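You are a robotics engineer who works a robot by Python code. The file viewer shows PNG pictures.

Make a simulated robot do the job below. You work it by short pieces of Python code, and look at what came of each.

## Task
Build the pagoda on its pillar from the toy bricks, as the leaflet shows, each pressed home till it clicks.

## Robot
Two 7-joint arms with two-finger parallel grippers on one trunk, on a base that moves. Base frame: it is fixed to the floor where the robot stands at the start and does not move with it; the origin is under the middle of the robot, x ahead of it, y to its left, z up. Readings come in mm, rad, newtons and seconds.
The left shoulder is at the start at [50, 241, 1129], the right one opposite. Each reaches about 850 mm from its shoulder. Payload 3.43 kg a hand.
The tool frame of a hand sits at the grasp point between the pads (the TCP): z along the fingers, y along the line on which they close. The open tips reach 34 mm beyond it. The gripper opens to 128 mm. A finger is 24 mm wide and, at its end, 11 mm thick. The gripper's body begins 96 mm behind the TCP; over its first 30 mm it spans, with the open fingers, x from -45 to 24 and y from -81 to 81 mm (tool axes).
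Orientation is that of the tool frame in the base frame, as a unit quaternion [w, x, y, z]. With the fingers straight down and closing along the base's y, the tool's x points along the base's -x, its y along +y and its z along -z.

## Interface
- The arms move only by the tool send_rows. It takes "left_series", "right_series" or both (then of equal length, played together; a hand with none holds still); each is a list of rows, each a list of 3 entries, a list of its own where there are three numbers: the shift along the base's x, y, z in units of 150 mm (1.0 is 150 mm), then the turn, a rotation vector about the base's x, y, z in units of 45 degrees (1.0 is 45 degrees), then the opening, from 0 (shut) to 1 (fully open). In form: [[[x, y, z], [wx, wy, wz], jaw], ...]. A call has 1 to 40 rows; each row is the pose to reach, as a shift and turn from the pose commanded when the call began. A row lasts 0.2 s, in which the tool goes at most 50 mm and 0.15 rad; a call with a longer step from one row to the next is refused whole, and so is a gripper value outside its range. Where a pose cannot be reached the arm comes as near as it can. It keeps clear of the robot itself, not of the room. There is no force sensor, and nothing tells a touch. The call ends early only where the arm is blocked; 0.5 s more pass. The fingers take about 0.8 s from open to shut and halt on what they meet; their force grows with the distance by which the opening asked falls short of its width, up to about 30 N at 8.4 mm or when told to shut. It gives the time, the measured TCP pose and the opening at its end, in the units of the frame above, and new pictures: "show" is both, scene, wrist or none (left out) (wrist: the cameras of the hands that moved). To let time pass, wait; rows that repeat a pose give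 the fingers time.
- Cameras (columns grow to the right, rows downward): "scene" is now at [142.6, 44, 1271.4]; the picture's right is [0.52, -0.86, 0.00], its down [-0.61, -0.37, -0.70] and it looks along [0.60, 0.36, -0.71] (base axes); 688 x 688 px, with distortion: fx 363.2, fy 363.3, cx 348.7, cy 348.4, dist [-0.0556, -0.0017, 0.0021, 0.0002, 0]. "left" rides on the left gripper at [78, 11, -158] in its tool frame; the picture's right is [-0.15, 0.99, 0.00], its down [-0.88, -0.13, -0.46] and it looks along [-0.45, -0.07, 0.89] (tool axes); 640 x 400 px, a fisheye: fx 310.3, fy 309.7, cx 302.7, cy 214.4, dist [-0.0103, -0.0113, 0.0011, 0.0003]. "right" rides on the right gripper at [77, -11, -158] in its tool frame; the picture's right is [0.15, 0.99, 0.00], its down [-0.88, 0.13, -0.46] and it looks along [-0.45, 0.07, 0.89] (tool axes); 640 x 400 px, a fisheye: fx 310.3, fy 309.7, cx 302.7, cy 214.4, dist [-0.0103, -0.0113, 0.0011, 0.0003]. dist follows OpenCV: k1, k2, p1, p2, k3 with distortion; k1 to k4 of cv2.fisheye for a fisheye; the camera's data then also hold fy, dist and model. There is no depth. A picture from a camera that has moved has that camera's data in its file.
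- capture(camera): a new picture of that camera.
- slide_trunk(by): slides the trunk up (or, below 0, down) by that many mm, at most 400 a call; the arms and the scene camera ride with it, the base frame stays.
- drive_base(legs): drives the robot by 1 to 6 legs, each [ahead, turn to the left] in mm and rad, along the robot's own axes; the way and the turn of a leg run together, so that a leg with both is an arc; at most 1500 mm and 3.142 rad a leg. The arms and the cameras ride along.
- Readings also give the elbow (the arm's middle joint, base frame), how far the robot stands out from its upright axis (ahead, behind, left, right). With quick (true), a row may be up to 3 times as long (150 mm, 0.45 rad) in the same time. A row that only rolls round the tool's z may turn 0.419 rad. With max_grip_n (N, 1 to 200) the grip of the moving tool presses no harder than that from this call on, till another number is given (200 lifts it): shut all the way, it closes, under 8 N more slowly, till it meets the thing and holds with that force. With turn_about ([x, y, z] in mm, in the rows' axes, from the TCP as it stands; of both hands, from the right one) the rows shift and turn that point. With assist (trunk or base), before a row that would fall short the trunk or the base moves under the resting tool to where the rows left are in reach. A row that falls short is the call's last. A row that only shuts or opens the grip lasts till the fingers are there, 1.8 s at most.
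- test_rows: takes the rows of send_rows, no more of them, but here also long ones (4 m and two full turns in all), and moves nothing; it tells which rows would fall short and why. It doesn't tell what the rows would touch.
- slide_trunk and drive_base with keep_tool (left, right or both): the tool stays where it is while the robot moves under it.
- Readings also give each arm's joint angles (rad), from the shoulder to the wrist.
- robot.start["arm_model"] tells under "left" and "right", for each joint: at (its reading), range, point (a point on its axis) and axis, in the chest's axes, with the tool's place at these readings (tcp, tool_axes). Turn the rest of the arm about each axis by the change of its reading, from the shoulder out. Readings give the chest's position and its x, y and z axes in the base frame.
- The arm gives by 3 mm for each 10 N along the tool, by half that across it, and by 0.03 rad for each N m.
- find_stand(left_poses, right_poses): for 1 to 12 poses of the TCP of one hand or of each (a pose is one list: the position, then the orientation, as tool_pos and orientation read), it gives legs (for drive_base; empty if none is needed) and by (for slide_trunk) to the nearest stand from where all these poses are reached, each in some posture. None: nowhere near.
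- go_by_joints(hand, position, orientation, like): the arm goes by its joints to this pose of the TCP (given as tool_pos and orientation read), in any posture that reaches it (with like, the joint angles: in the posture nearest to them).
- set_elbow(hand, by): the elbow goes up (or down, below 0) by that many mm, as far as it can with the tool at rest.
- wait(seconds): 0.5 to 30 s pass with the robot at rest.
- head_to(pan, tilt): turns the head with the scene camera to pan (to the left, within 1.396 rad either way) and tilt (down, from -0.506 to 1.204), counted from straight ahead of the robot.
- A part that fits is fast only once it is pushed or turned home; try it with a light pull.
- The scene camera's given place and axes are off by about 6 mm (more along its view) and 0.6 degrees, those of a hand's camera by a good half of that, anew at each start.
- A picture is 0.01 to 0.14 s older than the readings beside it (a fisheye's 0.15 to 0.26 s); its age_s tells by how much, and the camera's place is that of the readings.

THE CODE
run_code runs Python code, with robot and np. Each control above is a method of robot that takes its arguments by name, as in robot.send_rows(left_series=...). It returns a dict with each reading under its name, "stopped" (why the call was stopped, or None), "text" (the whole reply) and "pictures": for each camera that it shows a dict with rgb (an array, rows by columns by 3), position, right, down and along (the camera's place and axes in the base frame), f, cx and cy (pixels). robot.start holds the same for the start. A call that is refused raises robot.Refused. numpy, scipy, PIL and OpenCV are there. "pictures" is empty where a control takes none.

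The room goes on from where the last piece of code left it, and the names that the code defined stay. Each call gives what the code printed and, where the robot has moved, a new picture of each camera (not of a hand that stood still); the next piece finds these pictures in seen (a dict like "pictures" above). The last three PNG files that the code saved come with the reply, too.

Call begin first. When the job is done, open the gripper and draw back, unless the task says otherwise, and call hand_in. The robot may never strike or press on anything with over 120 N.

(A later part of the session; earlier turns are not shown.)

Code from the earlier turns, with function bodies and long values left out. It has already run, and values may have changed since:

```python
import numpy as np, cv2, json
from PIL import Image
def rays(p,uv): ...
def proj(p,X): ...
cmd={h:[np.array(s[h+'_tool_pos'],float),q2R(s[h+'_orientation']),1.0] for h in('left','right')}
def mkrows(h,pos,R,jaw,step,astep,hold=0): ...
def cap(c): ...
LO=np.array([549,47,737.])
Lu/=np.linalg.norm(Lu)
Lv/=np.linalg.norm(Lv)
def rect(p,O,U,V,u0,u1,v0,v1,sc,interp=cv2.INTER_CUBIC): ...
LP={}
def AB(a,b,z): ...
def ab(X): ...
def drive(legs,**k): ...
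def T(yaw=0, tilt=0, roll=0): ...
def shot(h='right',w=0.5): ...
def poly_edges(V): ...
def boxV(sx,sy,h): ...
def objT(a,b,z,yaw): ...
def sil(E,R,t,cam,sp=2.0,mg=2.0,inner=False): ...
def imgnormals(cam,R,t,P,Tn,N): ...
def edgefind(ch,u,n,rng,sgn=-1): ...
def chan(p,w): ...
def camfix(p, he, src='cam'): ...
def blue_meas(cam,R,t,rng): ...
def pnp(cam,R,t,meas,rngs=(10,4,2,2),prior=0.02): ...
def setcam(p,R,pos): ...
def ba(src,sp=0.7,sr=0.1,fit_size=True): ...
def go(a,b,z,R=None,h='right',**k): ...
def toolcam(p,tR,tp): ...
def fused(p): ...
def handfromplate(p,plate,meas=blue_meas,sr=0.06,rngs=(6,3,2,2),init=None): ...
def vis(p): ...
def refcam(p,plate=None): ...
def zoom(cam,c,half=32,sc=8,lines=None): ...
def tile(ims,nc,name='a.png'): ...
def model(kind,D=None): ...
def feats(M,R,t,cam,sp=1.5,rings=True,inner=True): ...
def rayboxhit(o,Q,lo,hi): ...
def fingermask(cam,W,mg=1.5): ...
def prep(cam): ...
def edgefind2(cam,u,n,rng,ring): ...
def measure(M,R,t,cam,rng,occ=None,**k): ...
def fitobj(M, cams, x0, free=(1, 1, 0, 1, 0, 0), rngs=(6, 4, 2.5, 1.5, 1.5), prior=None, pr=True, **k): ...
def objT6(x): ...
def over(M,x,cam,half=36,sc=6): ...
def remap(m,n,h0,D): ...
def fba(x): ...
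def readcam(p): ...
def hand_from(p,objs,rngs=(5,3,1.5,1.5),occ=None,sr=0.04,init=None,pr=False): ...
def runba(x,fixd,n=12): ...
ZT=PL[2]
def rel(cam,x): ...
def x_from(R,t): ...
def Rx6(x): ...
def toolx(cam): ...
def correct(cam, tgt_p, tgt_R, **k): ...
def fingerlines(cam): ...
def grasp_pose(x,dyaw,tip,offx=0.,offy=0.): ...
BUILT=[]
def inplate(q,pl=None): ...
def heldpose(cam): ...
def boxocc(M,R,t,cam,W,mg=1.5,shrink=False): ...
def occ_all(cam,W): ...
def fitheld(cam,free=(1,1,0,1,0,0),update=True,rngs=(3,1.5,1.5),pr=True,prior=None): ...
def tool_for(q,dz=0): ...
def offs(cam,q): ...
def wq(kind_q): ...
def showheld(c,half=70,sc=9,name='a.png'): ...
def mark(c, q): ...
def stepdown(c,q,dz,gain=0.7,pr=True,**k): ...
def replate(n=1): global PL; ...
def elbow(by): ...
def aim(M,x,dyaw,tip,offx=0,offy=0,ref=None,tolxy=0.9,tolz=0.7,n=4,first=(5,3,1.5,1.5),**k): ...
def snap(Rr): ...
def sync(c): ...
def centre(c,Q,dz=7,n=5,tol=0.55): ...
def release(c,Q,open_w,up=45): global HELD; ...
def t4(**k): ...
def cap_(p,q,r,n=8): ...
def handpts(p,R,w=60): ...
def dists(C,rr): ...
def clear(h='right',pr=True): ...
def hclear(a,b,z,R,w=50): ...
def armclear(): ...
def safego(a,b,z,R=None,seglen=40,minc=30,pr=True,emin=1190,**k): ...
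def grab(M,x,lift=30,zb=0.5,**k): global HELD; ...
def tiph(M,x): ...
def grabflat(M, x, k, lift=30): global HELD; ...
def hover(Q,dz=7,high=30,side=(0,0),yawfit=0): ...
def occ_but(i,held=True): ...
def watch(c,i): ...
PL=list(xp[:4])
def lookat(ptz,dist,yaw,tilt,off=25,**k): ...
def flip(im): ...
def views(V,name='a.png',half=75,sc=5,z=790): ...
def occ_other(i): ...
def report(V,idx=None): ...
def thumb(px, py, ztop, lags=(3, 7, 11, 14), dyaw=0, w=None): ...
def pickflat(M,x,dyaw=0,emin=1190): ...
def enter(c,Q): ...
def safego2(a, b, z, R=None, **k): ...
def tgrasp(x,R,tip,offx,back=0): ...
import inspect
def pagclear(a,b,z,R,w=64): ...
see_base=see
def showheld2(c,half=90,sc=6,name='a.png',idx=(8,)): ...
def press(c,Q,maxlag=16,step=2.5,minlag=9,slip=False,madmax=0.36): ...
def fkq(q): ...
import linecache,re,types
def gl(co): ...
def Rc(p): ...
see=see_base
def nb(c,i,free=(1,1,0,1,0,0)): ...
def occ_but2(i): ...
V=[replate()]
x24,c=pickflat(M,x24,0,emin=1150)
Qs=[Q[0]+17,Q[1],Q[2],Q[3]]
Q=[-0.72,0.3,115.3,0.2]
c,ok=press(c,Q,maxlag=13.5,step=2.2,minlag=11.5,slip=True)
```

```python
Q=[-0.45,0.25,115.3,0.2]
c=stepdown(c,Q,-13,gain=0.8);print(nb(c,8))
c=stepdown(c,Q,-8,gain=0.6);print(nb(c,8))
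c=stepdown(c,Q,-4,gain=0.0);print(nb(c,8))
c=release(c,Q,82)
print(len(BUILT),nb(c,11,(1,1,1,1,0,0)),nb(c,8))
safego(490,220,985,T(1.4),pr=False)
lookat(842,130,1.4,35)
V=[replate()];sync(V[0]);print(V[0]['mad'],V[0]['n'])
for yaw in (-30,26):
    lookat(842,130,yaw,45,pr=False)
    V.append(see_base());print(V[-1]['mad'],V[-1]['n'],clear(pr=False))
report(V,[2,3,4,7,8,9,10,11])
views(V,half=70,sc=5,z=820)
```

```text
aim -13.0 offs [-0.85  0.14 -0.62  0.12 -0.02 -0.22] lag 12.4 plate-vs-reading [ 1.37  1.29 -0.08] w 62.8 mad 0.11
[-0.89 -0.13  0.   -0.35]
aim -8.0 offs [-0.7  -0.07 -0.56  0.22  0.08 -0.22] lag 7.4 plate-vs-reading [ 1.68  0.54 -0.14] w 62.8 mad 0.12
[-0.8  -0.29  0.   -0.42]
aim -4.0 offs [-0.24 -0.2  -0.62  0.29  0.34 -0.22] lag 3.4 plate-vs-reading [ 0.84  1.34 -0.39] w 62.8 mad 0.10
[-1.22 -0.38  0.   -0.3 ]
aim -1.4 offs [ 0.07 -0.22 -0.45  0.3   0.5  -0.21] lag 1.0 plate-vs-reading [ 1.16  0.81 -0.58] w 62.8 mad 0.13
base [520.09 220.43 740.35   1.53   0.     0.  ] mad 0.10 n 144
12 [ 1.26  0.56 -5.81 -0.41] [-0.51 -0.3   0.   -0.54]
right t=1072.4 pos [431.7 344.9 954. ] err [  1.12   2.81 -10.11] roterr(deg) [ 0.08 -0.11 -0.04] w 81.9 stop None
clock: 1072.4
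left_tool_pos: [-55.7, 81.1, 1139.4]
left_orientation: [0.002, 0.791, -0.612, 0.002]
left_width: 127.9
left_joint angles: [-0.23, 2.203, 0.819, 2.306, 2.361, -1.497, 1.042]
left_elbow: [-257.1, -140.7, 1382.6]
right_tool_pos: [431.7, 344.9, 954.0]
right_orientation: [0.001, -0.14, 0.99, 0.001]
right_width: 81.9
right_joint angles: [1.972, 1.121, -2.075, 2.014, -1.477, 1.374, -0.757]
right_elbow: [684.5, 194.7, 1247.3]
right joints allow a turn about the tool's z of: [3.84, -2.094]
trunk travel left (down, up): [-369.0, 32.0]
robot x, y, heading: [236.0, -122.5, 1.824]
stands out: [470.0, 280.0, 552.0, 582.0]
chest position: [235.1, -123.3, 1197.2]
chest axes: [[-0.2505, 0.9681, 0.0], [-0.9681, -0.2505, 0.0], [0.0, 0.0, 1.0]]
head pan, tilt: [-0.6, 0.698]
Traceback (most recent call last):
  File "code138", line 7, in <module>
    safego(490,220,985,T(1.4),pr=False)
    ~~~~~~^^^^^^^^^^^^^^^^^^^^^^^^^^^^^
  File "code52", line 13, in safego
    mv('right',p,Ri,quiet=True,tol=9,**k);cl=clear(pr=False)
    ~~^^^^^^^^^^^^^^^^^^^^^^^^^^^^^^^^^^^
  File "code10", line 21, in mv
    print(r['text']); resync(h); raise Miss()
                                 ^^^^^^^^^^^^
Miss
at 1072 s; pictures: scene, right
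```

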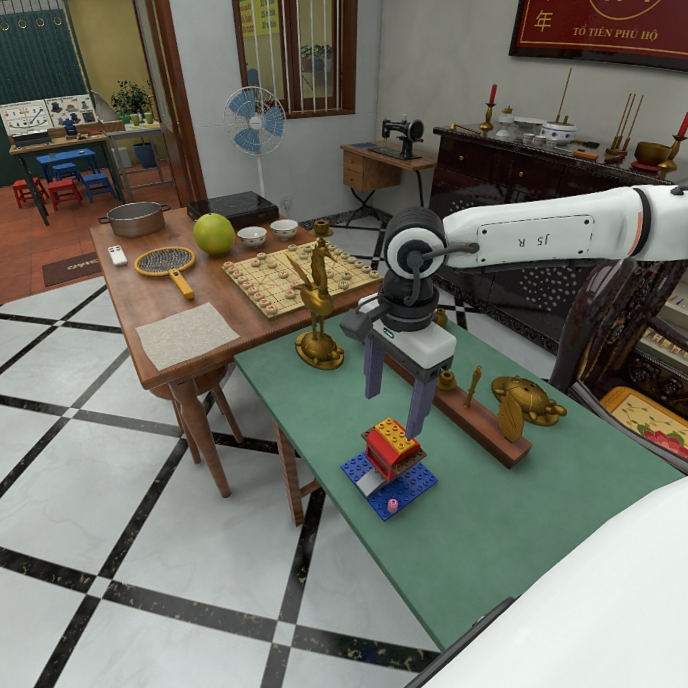

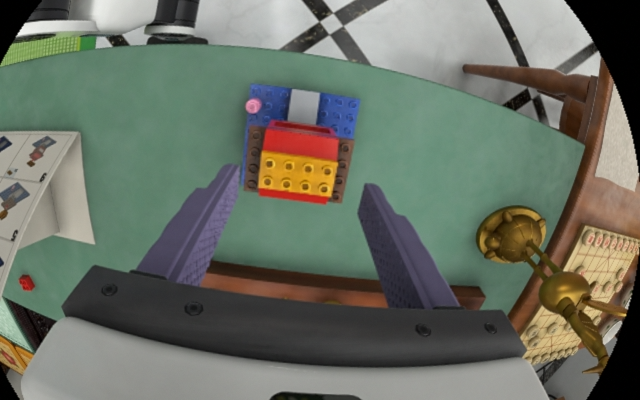

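```python
sync(readcam(shot()))
safego(490,220,985,T(1.4),pr=False)
lookat(842,130,1.4,35)
V=[replate()];sync(readcam(shot()));print(V[0]['mad'],V[0]['n'],V[0]['dx'])
for yaw in (-30,26):
    lookat(842,130,yaw,45,pr=False)
    V.append(see_base());print(V[-1]['mad'],V[-1]['n'],clear(pr=False))
report(V,[2,3,4,7,8,9,10,11]);print([q for m,q in BUILT])
views(V,half=70,sc=5,z=820)
```

```text
at [465. 220. 963.] worst {'leaflet': 220, 'chair': 351, 'crane': 215, 'rack': 251} arm {'leaflet': 241, 'chair': 408, 'crane': 343, 'rack': 371} elbow [ 584.  126. 1288.] [1.943, 0.541, -2.147, 1.991, -1.581, 1.695, -0.262]
base [519.18 219.85 740.35   1.57   0.     0.  ] mad 0.16 n 493
0.13183863125044595 479 [ 0.01  0.    0.   -0.25 -0.16  0.57]
0.22945863780112896 572 {'leaflet': 248, 'chair': 458, 'crane': 178, 'rack': 240}
0.17942645819878683 524 {'leaflet': 249, 'chair': 446, 'crane': 293, 'rack': 250}
2 s32 dx,dy -0.17 0.06 z 6.79
3 cyl dx,dy -0.34 0.20 z 6.75
4 p44 dx,dy -0.35 -0.10 z 45.16
7 win dx,dy -0.17 0.03 z 51.31
8 p46 dx,dy 0.27 -0.21 z 89.57
9 s24 dx,dy -0.37 -0.12 z 96.64
10 s24 dx,dy -0.32 -0.11 z 96.65
11 p24 dx,dy -0.38 -0.10 z 115.49
[[0, 0, 6.4, 90], [0, 0, 25.6, 90], [-40, 0, 6.4, 0], [-40, -56, 6.4, 0], [0, 0, 44.8, 0], [0, 0, 51.199999999999996, 0], [24, 0, 50.8, 180], [-24, 0, 50.8, 180], [-0.4, 0.22, 89.65, 0.1], [15.6, 0.25, 96.1, 180.1], [-16.35, 0.25, 96.05, 0.05], [-0.45, 0.25, 115.3, 0.2]]
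at 1083 s; pictures: scene, right, a.png
```

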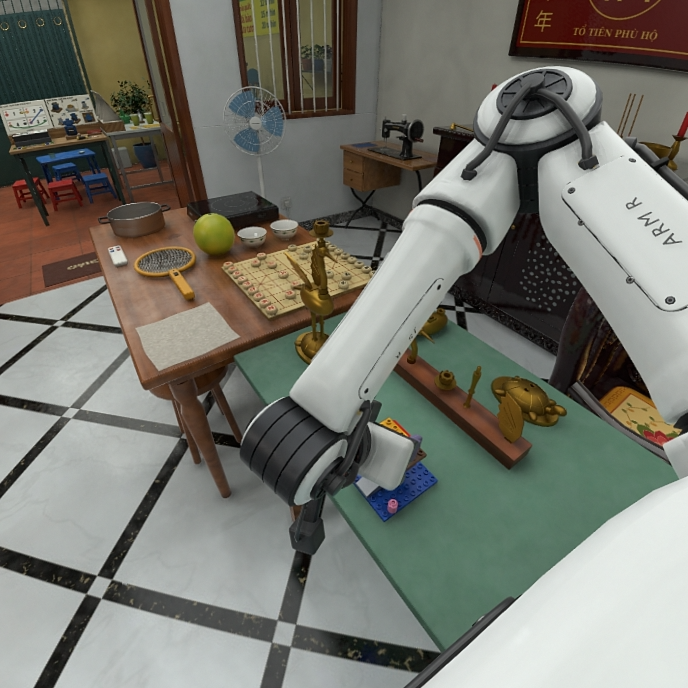

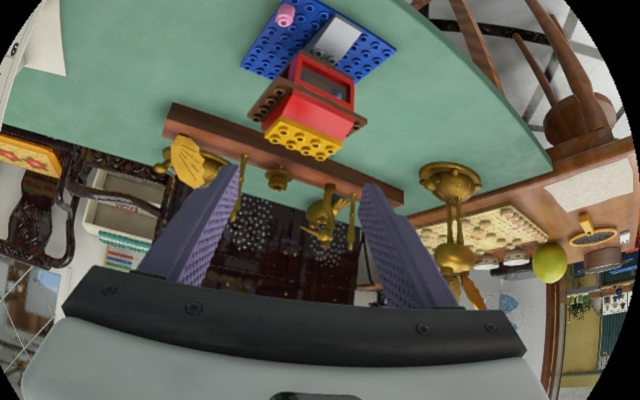

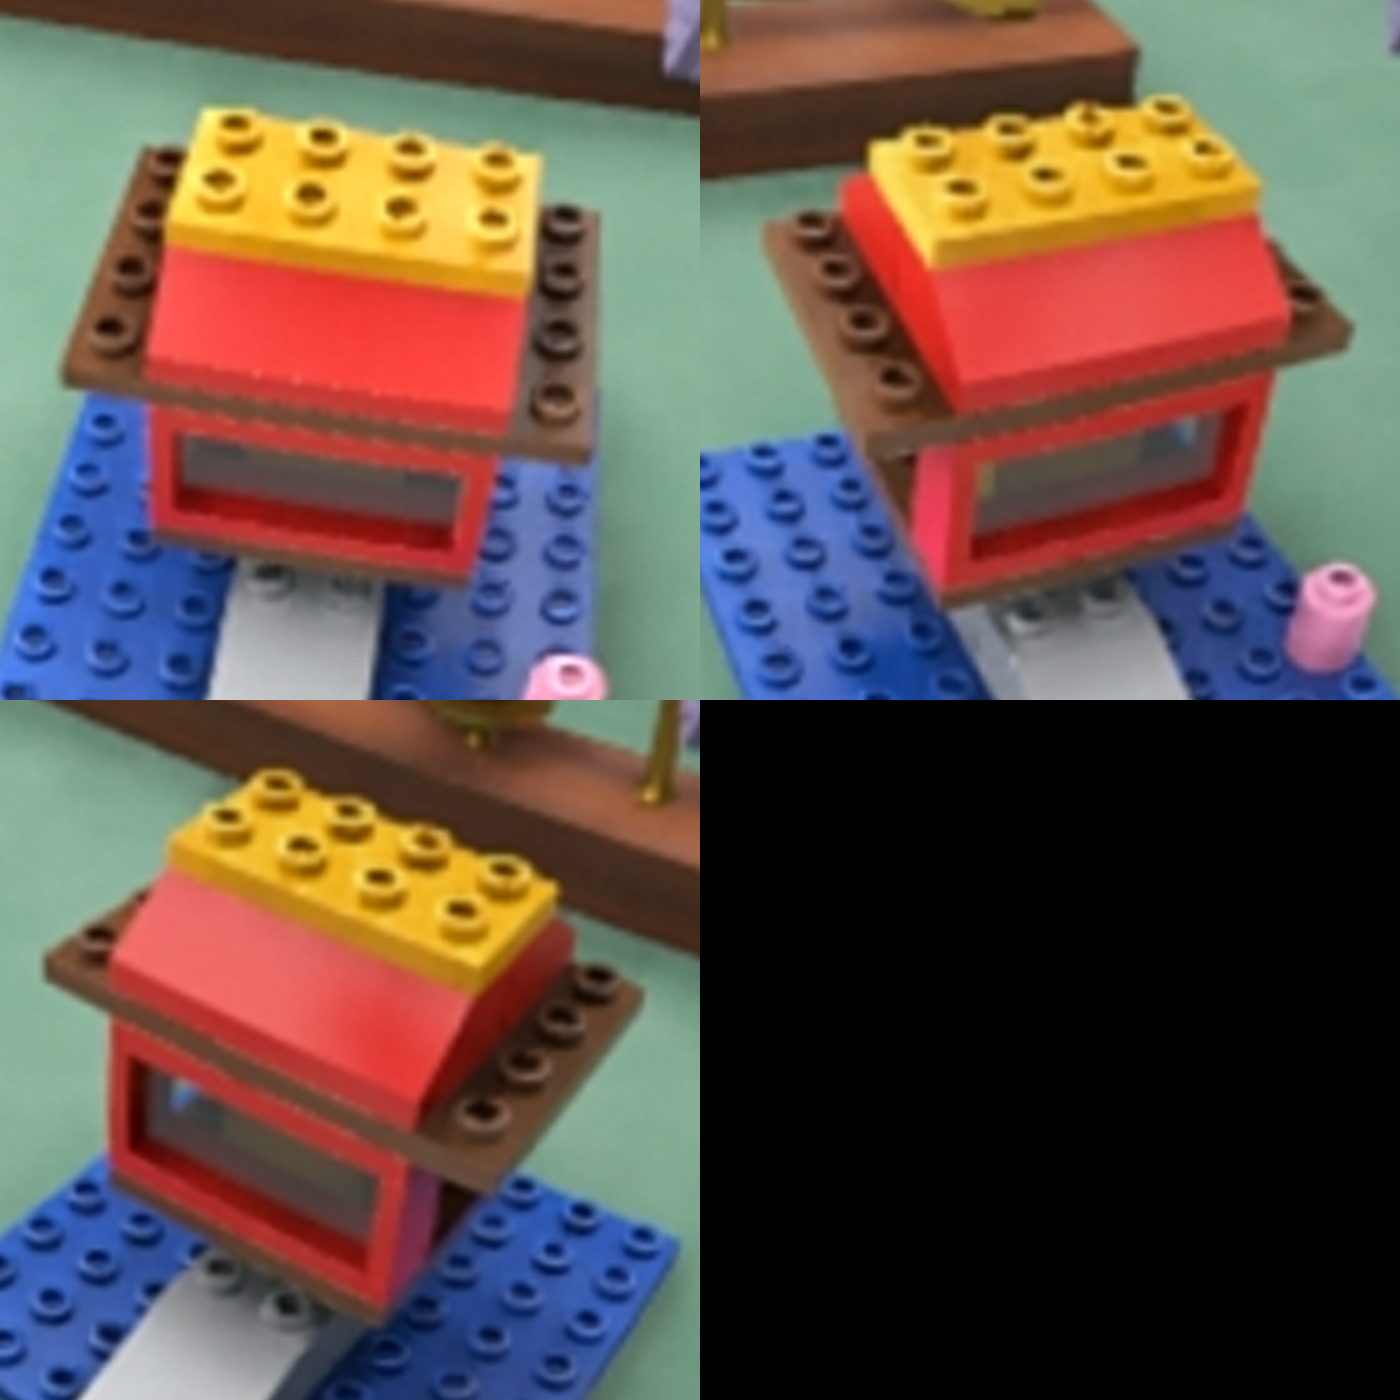

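```python
safego(490,215,1020,T(30,28),emin=1240)
drive([[-120,0]]);sync(readcam(shot()));clear()
safego(505,185,1010,T(70,35),emin=1240)
lookat(835,150,85,50,pr=True,emin=1240)
k=replate();sync(readcam(shot()));print(k['mad'],k['n'],k['dx']);VS=[k]
for i in (0,1,4,5,6,7,8,9,10,11):
    Mi,q=BUILT[i]
    try:
        x=fitobj(Mi,[k],inplate(q),free=(1,0,1,0,0,0),rngs=(2,1.5),occ=occ_other(i),pr=False);print(i,Mi['kind'],(x-inplate([0,0,0,0]))[[0,2]])
    except Exception as e: print(i,'nofit')
Image.fromarray(flip(zoom(k,AB(PL[0],PL[1],800),75,8))).save('a.png')
```

```text
at [ 492.  215. 1022.] worst {'leaflet': 230, 'chair': 369, 'crane': 245, 'rack': 233} arm {'leaflet': 230, 'chair': 369, 'crane': 398, 'rack': 406} elbow [ 661.   47. 1320.] [2.218, 0.845, -2.175, 2.26, -1.662, 1.578, -0.803]
base(a,b),heading (array([ 194.99, -296.57]), np.float64(89.27831871380982)) None []
clear {'leaflet': 196, 'chair': 416, 'crane': 355, 'rack': 282} elbow [ 658.  -71. 1321.] q [2.217, 0.84, -2.175, 2.257, -1.66, 1.58, -0.803]
at [ 504.  185. 1009.] worst {'leaflet': 190, 'chair': 380, 'crane': 297, 'rack': 203} arm {'leaflet': 190, 'chair': 380, 'crane': 478, 'rack': 401} elbow [ 702. -105. 1270.] [2.087, 1.063, -2.152, 2.208, -2.077, 1.278, -1.573]
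at [511. 127. 952.] worst {'leaflet': 110, 'chair': 374, 'crane': 320, 'rack': 191} arm {'leaflet': 121, 'chair': 391, 'crane': 549, 'rack': 382} elbow [ 739. -184. 1215.] [2.011, 1.381, -2.478, 2.508, -2.841, 1.105, -1.504]
base [520.07 219.13 740.35   1.53   0.     0.  ] mad 0.21 n 580
0.1816458010978007 580 [ 0.    0.01  0.06  0.19 -0.75  0.9 ]
0 b22 [-0.13  6.63]
1 b22 [ 0.63 25.6 ]
4 p44 [-0.12 44.97]
5 b22 [-0.08 51.37]
6 win [23.59 51.35]
7 win [-23.91  50.96]
8 p46 [-0.53 89.24]
9 s24 [15.75 96.01]
10 s24 [-16.39  95.87]
11 p24 [ -0.34 114.93]
at 1095 s; pictures: scene, right, left, a.png
```

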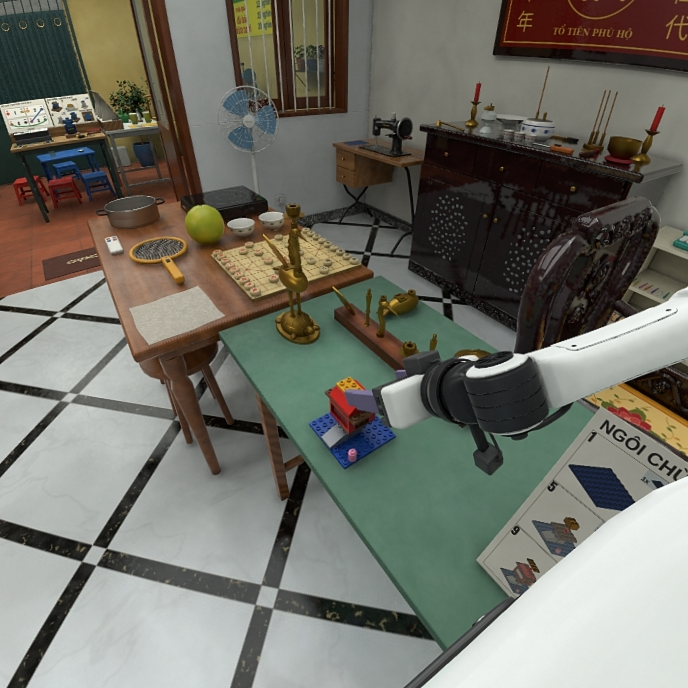

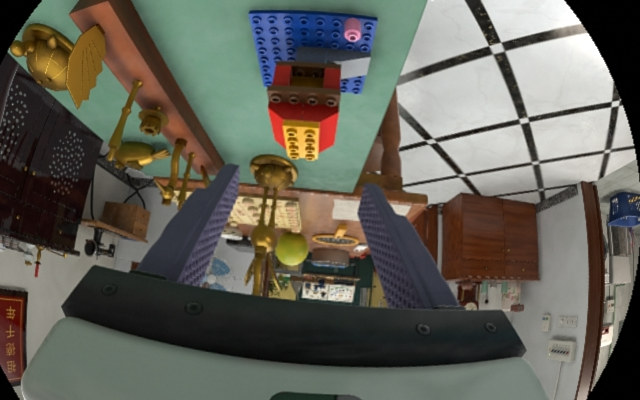

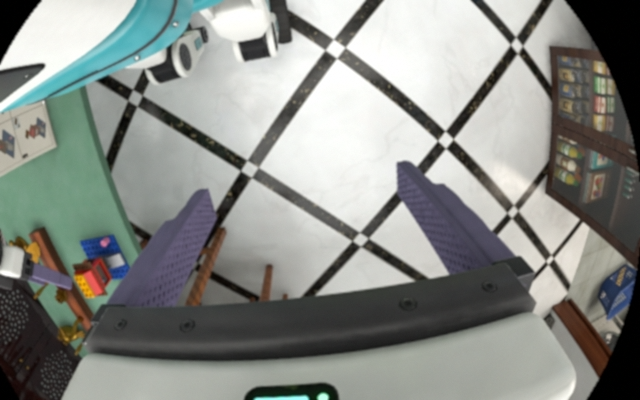

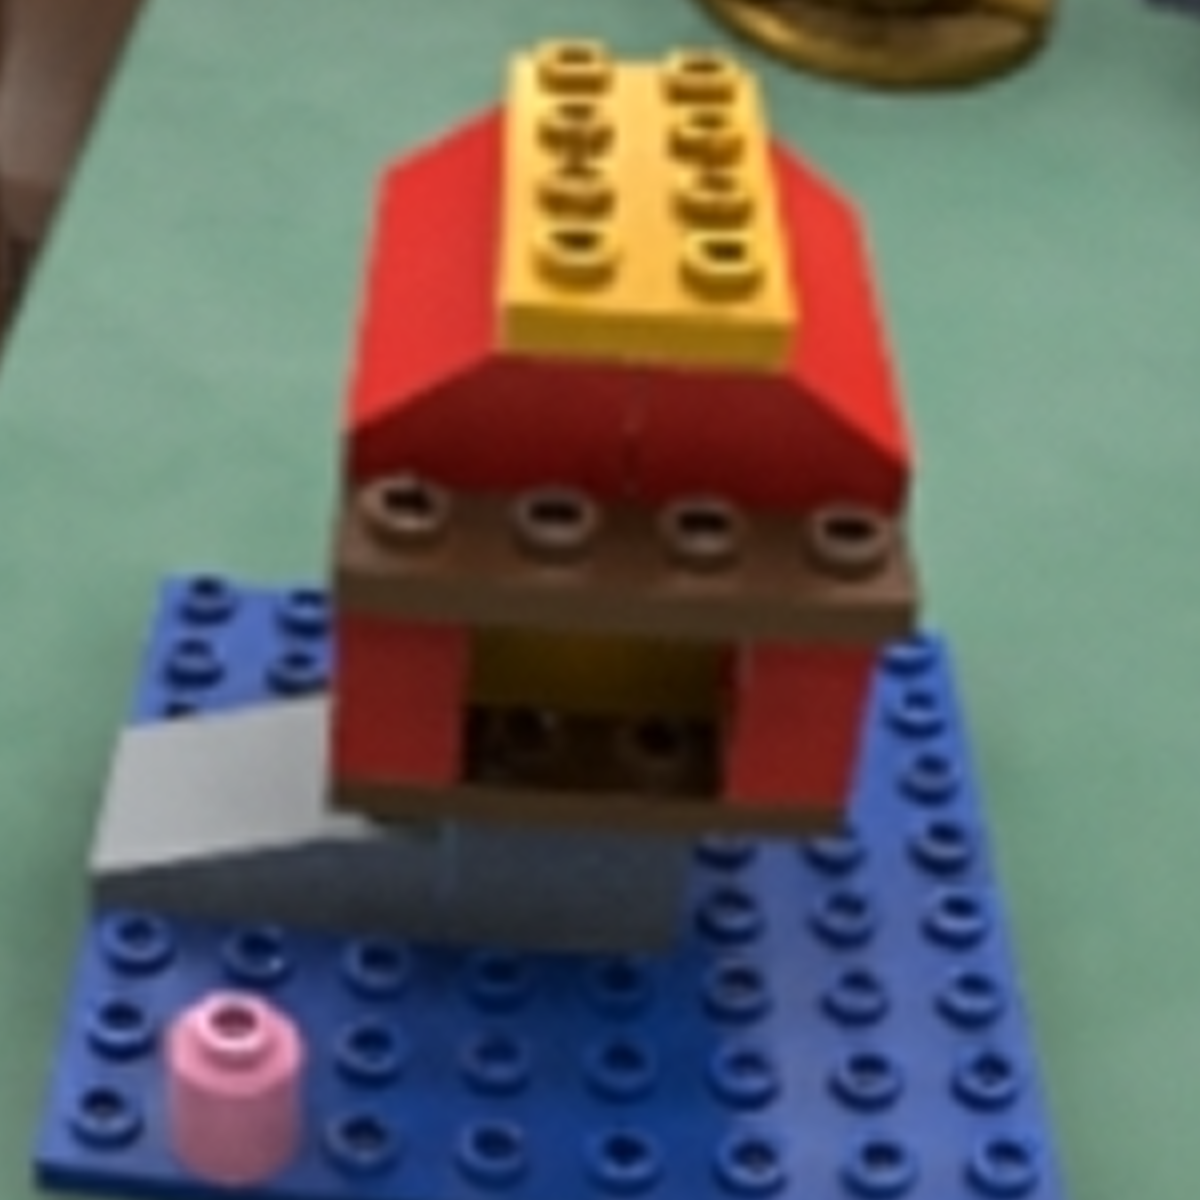

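```python
safego(510,150,1030,T(70,35),emin=1240)
safego(520,130,1070,T(30,10),emin=1240,jaw=1.0)
import os,glob
print([(f,os.path.getsize(f)) for f in glob.glob('*.png')], os.getcwd())
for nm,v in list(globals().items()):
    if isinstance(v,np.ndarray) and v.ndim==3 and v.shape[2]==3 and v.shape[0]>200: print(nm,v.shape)
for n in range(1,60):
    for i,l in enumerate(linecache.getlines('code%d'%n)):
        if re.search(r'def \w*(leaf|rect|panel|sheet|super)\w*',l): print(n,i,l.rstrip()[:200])
```

```text
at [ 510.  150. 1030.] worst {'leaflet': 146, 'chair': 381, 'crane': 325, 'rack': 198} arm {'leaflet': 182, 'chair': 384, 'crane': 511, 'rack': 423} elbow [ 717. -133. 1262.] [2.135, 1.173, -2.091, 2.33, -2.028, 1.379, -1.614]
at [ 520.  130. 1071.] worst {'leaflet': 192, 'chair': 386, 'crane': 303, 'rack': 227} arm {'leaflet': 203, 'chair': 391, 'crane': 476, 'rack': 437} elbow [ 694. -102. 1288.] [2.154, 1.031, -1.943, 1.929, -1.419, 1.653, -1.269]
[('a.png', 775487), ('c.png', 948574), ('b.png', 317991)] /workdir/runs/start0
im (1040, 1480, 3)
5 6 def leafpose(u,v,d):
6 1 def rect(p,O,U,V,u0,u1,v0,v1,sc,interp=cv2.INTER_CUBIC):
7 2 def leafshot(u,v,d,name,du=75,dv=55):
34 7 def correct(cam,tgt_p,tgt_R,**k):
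at 1100 s; pictures: scene, right
```

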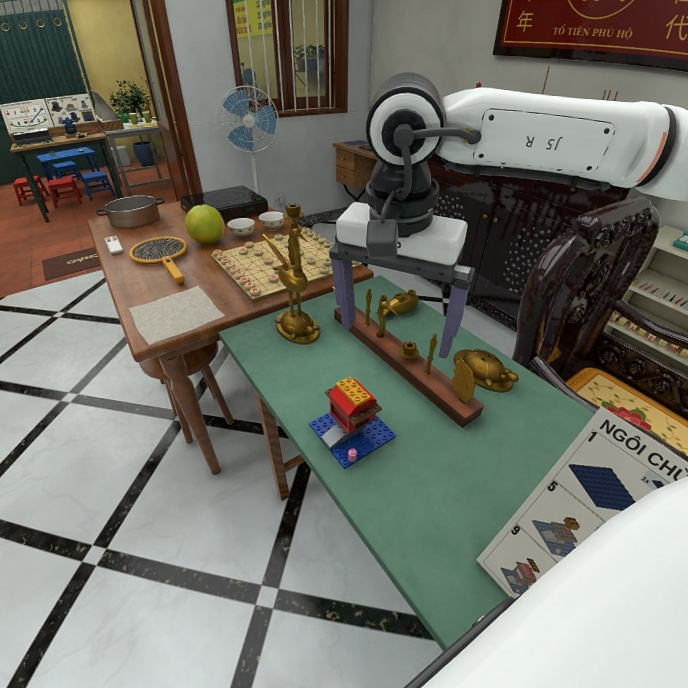

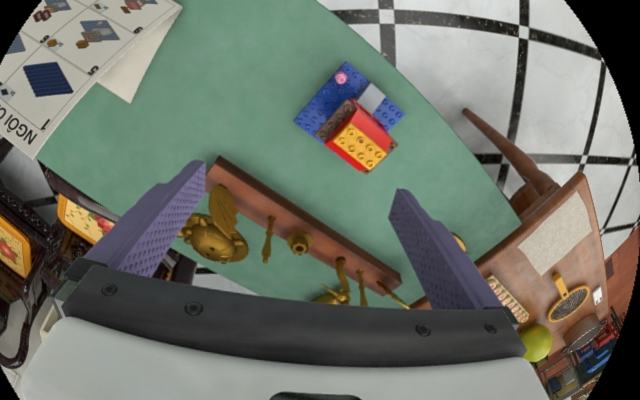

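```python
print(list(LP.keys()))
ims=[rect(LP[(u,v)],LO,Lu,Lv,u-75,u+75,v-55,v+55,5) for (u,v) in [(185,50),(60,50),(335,50)]]
ims.append(flip(zoom(V[2],AB(PL[0],PL[1],795),85,4)))
Wd=Image.new('RGB',(1500,1240),'white')
for i,m_ in enumerate(ims): Wd.paste(Image.fromarray(np.ascontiguousarray(m_)),((i%2)*750,(i//2)*555))
Wd.save('a.png')
```

```text
[(255, 232), (155, 232), (355, 232), (305, 145), (335, 50), (185, 50), (105, 145), (60, 50)]
at 1100 s; pictures: a.png
```

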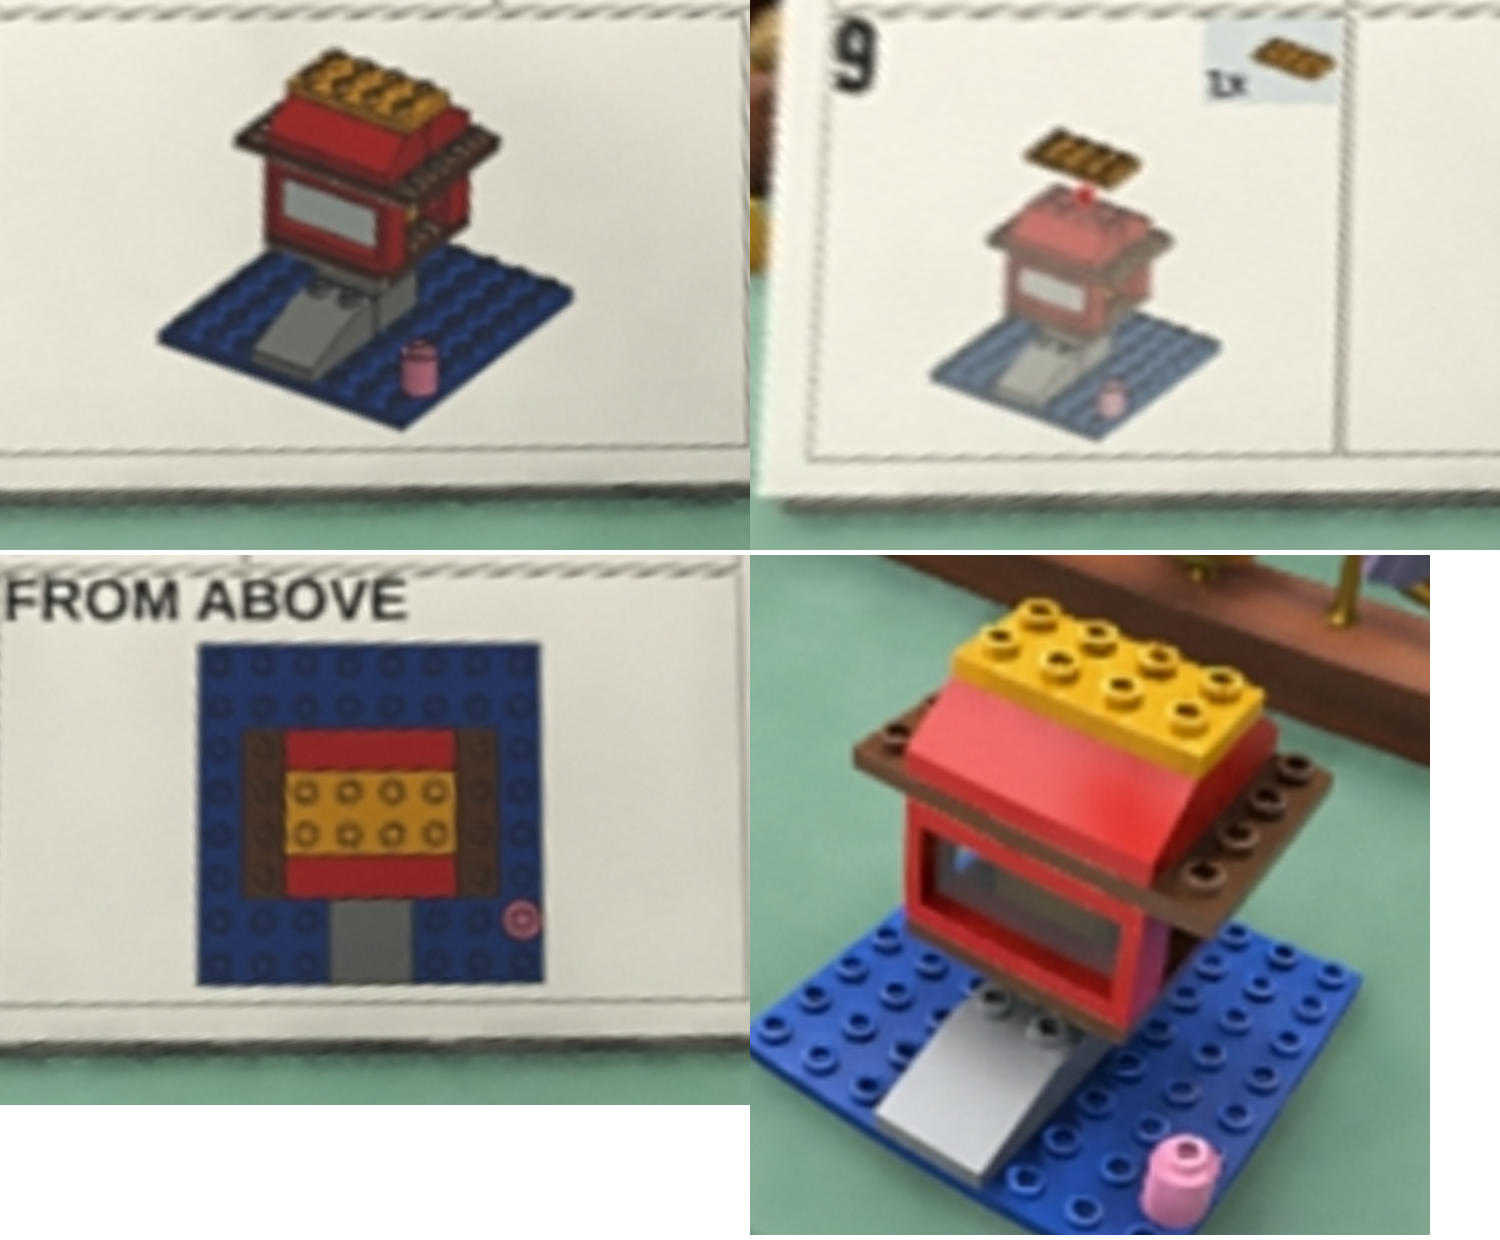

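```python
ps=robot.start['pictures']['scene']
print(ps['position'],ps['along'])
Image.fromarray(ps['rgb']).resize((1376,1376),Image.BICUBIC).save('a.png')
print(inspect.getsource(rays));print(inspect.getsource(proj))
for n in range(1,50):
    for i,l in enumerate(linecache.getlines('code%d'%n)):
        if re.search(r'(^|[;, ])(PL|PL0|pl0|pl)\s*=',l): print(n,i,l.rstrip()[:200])
```

```text
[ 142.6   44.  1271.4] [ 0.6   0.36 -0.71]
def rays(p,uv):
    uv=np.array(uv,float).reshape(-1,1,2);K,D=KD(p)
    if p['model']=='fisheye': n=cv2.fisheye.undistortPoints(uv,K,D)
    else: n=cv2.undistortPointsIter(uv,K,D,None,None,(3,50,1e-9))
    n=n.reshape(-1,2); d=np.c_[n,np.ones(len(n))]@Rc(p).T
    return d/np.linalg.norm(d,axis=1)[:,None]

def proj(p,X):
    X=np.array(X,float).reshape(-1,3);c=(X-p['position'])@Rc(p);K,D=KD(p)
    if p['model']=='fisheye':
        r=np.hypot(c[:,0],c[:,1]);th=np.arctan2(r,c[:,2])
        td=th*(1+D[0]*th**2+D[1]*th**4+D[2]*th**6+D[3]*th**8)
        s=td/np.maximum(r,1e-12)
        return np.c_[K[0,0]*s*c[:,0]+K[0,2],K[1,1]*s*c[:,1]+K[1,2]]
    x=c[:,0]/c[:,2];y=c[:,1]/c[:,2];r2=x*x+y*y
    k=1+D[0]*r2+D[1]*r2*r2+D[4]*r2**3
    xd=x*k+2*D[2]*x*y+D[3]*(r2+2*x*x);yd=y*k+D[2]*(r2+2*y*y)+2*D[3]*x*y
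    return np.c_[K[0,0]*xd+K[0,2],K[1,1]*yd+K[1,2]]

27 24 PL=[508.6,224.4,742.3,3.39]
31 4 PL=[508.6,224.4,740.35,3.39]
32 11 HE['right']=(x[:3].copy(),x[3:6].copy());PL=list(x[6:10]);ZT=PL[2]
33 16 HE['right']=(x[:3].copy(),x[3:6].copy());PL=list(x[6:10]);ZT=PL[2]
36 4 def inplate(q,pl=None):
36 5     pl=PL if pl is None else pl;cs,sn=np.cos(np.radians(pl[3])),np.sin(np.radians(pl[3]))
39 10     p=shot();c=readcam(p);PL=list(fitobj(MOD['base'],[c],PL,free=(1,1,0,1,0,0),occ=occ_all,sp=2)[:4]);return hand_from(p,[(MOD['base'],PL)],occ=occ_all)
at 1100 s; pictures: a.png
```

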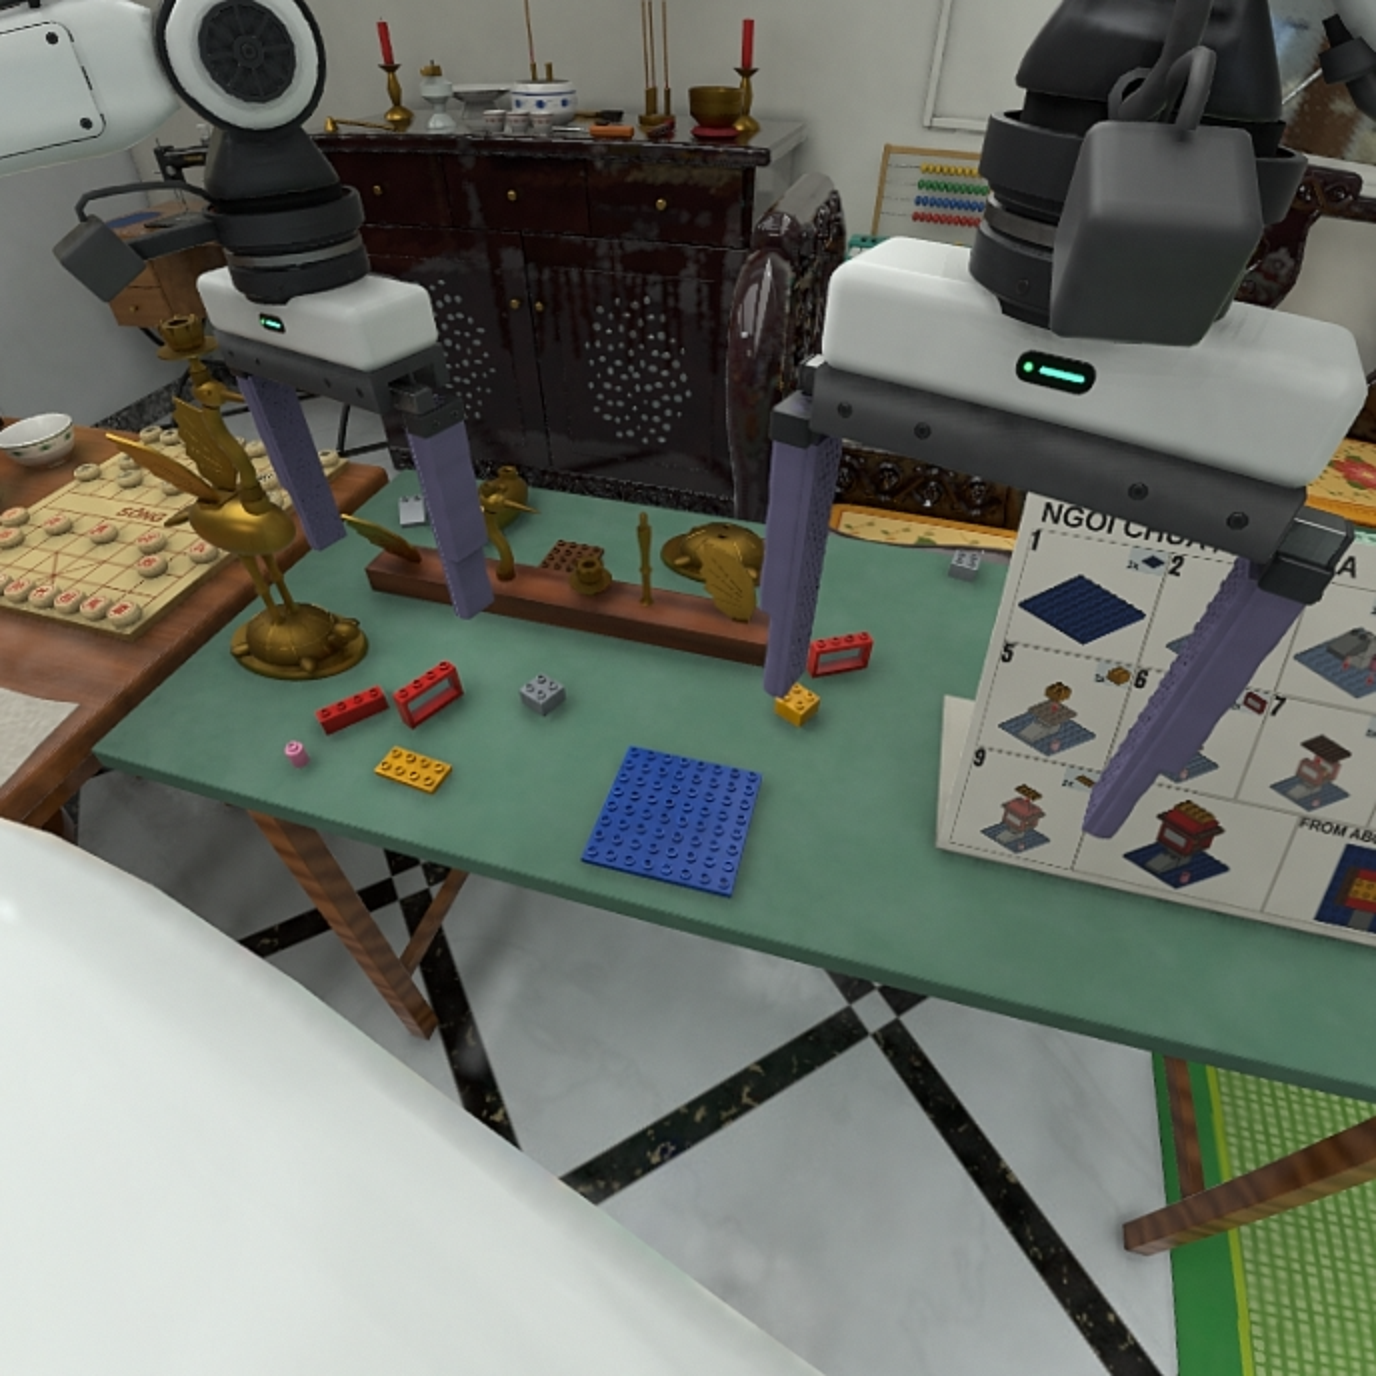

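```python
def onplane(p,uv,z):
    d=rays(p,uv);return ab(p['position']+d*((z-p['position'][2])/d[:,2])[:,None])
cs=onplane(ps,np.array([[629,746],[762,771],[731,890],[583,857]])/2,ZT+6.4);print(cs,cs.mean(0))
print('yellow plate',onplane(ps,np.array([[414,766]])/2,ZT+6.4),x24[:2])
print('crane base',onplane(ps,np.array([[298,645]])/2,ZT+6),'leaflet corner',onplane(ps,np.array([[937,845]])/2,ZT))
p2=cap('scene');print('now',PL)
```

```text
[[561.42 192.6  746.75]
 [567.05  64.9  746.75]
 [441.14  62.11 746.75]
 [436.33 188.11 746.75]] [501.49 126.93 746.75]
yellow plate [[482.23 377.21 746.75]] [478.43 372.96]
crane base [[597.05 596.95 746.35]] leaflet corner [[534.77 -96.71 740.35]]
now [np.float64(520.0734480401412), np.float64(219.1279386857554), np.float64(740.353990397232), np.float64(1.5291260144861005)]
at 1100 s; pictures: none, as the robot has not moved
```

```python
def pagpts():
    P_=[]
    for i in (8,9,10,11,6,7,4):
        Mi,q=BUILT[i];R_,t_=Rx6(inplate(q));Vv=Mi['V'];lo,hi=Vv.min(0),Vv.max(0)+[0,0,4.5]
        g=np.array([[x_,y_,hi[2]] for x_ in np.linspace(lo[0],hi[0],5) for y_ in np.linspace(lo[1],hi[1],7)])
        P_.append(R_.apply(g)+t_)
    return np.vstack(P_)
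def boxclear(tp_,R_):
    L_=R_.inv().apply(pagpts()-tp_);out={}
    for nm,lo,hi in [('fingers',[-12,-81,-96],[12,81,34]),('body',[-45,-81,-126],[24,81,-96]),('back',[-60,-90,-220],[110,90,-126])]:
        d=np.maximum(np.maximum(np.array(lo)-L_,L_-np.array(hi)),0);out[nm]=round(np.linalg.norm(d,axis=1).min(),1)
    return out
RP=T(PL[3]+90)
def behind(gap,tip): x_=inplate([0,64+12+gap,0,0]);return AB(x_[0],x_[1],ZT+34+tip)
for g_,t_ in ((20,150),(20,60),(20,2.5),(0,2.5)):
    print(g_,t_,ab(behind(g_,t_)),boxclear(behind(g_,t_),RP),hclear(*ab(behind(g_,t_)),RP,76))
print(robot.test_rows(right_series=mkrows('right',behind(20,2.5),RP,76/128,35,0.12,0))['text'])
safego(520,230,1040,T(65),emin=1240,jaw=76/128)
safego(*ab(behind(20,200)),RP,emin=1220)
```

```text
20 150 [517.51 315.09 924.35] {'fingers': np.float64(57.1), 'body': np.float64(158.9), 'back': np.float64(183.8)} {'leaflet': 335, 'chair': 417, 'crane': 129, 'rack': 162}
20 60 [517.51 315.09 834.35] {'fingers': np.float64(36.0), 'body': np.float64(75.3), 'back': np.float64(93.8)} {'leaflet': 316, 'chair': 413, 'crane': 134, 'rack': 132}
20 2.5 [517.51 315.09 776.85] {'fingers': np.float64(36.0), 'body': np.float64(39.9), 'back': np.float64(36.3)} {'leaflet': 307, 'chair': 411, 'crane': 131, 'rack': 113}
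0 2.5 [518.05 295.1  776.85] {'fingers': np.float64(16.0), 'body': np.float64(20.9), 'back': np.float64(36.3)} {'leaflet': 288, 'chair': 405, 'crane': 149, 'rack': 115}
right hand would fall short: row 10 (row 10: joint 7 at its end (1 is at the shoulder); short by 4.0 mm and 0.017 rad; another posture of the arm reaches the last pose; with assist the robot looks for a place from which the rows are in reach)
at [ 519.  231. 1040.] worst {'leaflet': 203, 'chair': 386, 'crane': 251, 'rack': 206} arm {'leaflet': 203, 'chair': 386, 'crane': 376, 'rack': 381} elbow [ 651.  -39. 1272.] [1.936, 0.815, -1.897, 1.377, -1.314, 1.562, -2.201]
at [517. 315. 973.] worst {'leaflet': 199, 'chair': 389, 'crane': 139, 'rack': 178} arm {'leaflet': 202, 'chair': 412, 'crane': 284, 'rack': 331} elbow [ 580.   23. 1229.] [1.705, 0.532, -1.855, 0.84, -1.337, 1.489, -2.899]
at 1105 s; pictures: scene, right
```

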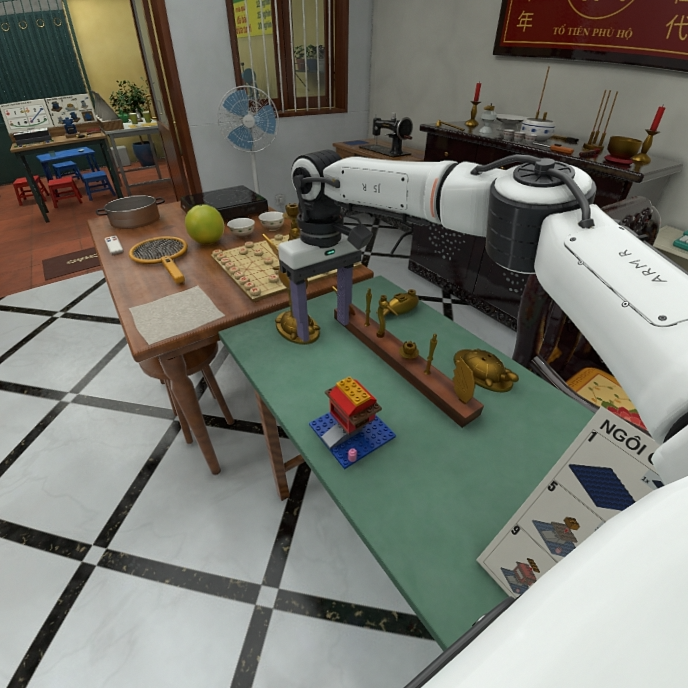

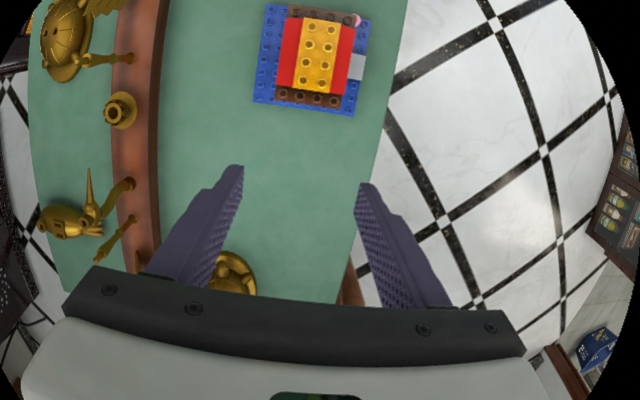

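```python
drive([[125,0]],keep_tool='right');cmd['right'][2]=76/128;sync(readcam(shot()));clear()
k=replate();print(k['mad'],k['n'],k['dx']);RP=T(PL[3]+90)
r1=mkrows('right',behind(20,2.5),RP,76/128,35,0.12,0)
r2=mkrows('right',behind(-95,2.5),RP,76/128,400,2,0)[-1:]
print(robot.test_rows(right_series=r1+r2)['text'])
```

```text
base(a,b),heading (array([ 192.48, -174.57]), np.float64(89.27831871380982)) None []
clear {'leaflet': 201, 'chair': 320, 'crane': 137, 'rack': 178} elbow [ 676.   65. 1250.] q [1.868, 0.934, -1.946, 1.62, -1.401, 1.426, -2.538]
base [519.34 219.96 740.35   1.52   0.     0.  ] mad 0.11 n 369
0.11067217863391711 367 [ 0.    0.   -0.    0.02 -0.05  0.48]
every row is in reach
at 1110 s; pictures: scene, left
```

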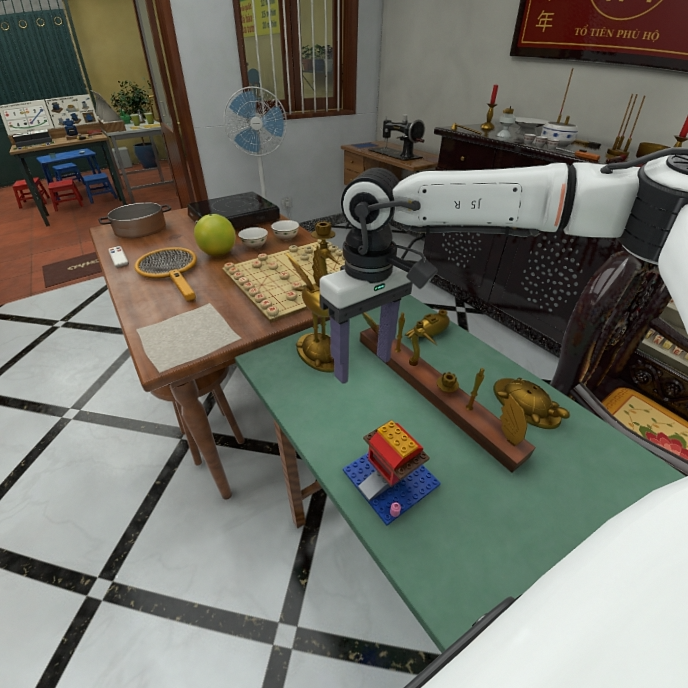

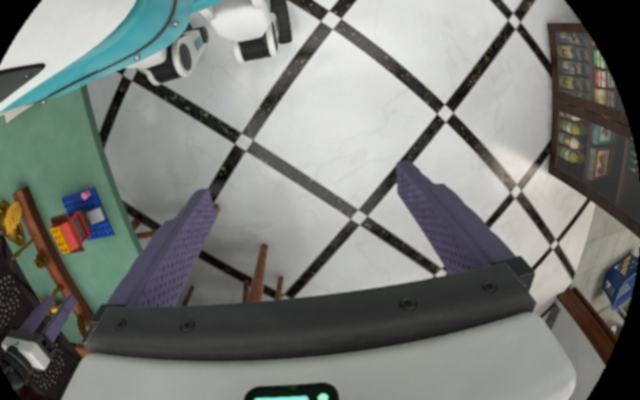

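```python
safego(*ab(behind(25,80)),RP,seglen=30)
c=readcam(shot());print(ab(c['vp']),boxclear(c['vp'],c['vR']))
safego(*ab(behind(25,25)),RP,seglen=20,emin=1170)
c=readcam(shot());print(ab(c['vp']),boxclear(c['vp'],c['vR']))
ps_=cap('scene');Image.fromarray(zoom(ps_,AB(PL[0],PL[1]+40,830),100,6)).save('a.png')
```

```text
at [517. 321. 853.] worst {'leaflet': 186, 'chair': 311, 'crane': 123, 'rack': 139} arm {'leaflet': 186, 'chair': 311, 'crane': 218, 'rack': 241} elbow [ 664.   86. 1204.] [1.628, 0.871, -2.018, 1.531, -1.511, 1.171, -2.539]
[517.8  320.67 852.21] {'fingers': np.float64(40.7), 'body': np.float64(92.9), 'back': np.float64(111.4)}
at [516. 321. 799.] worst {'leaflet': 178, 'chair': 311, 'crane': 125, 'rack': 119} arm {'leaflet': 178, 'chair': 312, 'crane': 204, 'rack': 210} elbow [ 655.   95. 1178.] [1.515, 0.827, -2.028, 1.459, -1.553, 1.068, -2.541]
[517.08 320.27 799.76] {'fingers': np.float64(40.3), 'body': np.float64(52.9), 'back': np.float64(59.0)}
at 1116 s; pictures: scene, right, a.png
```

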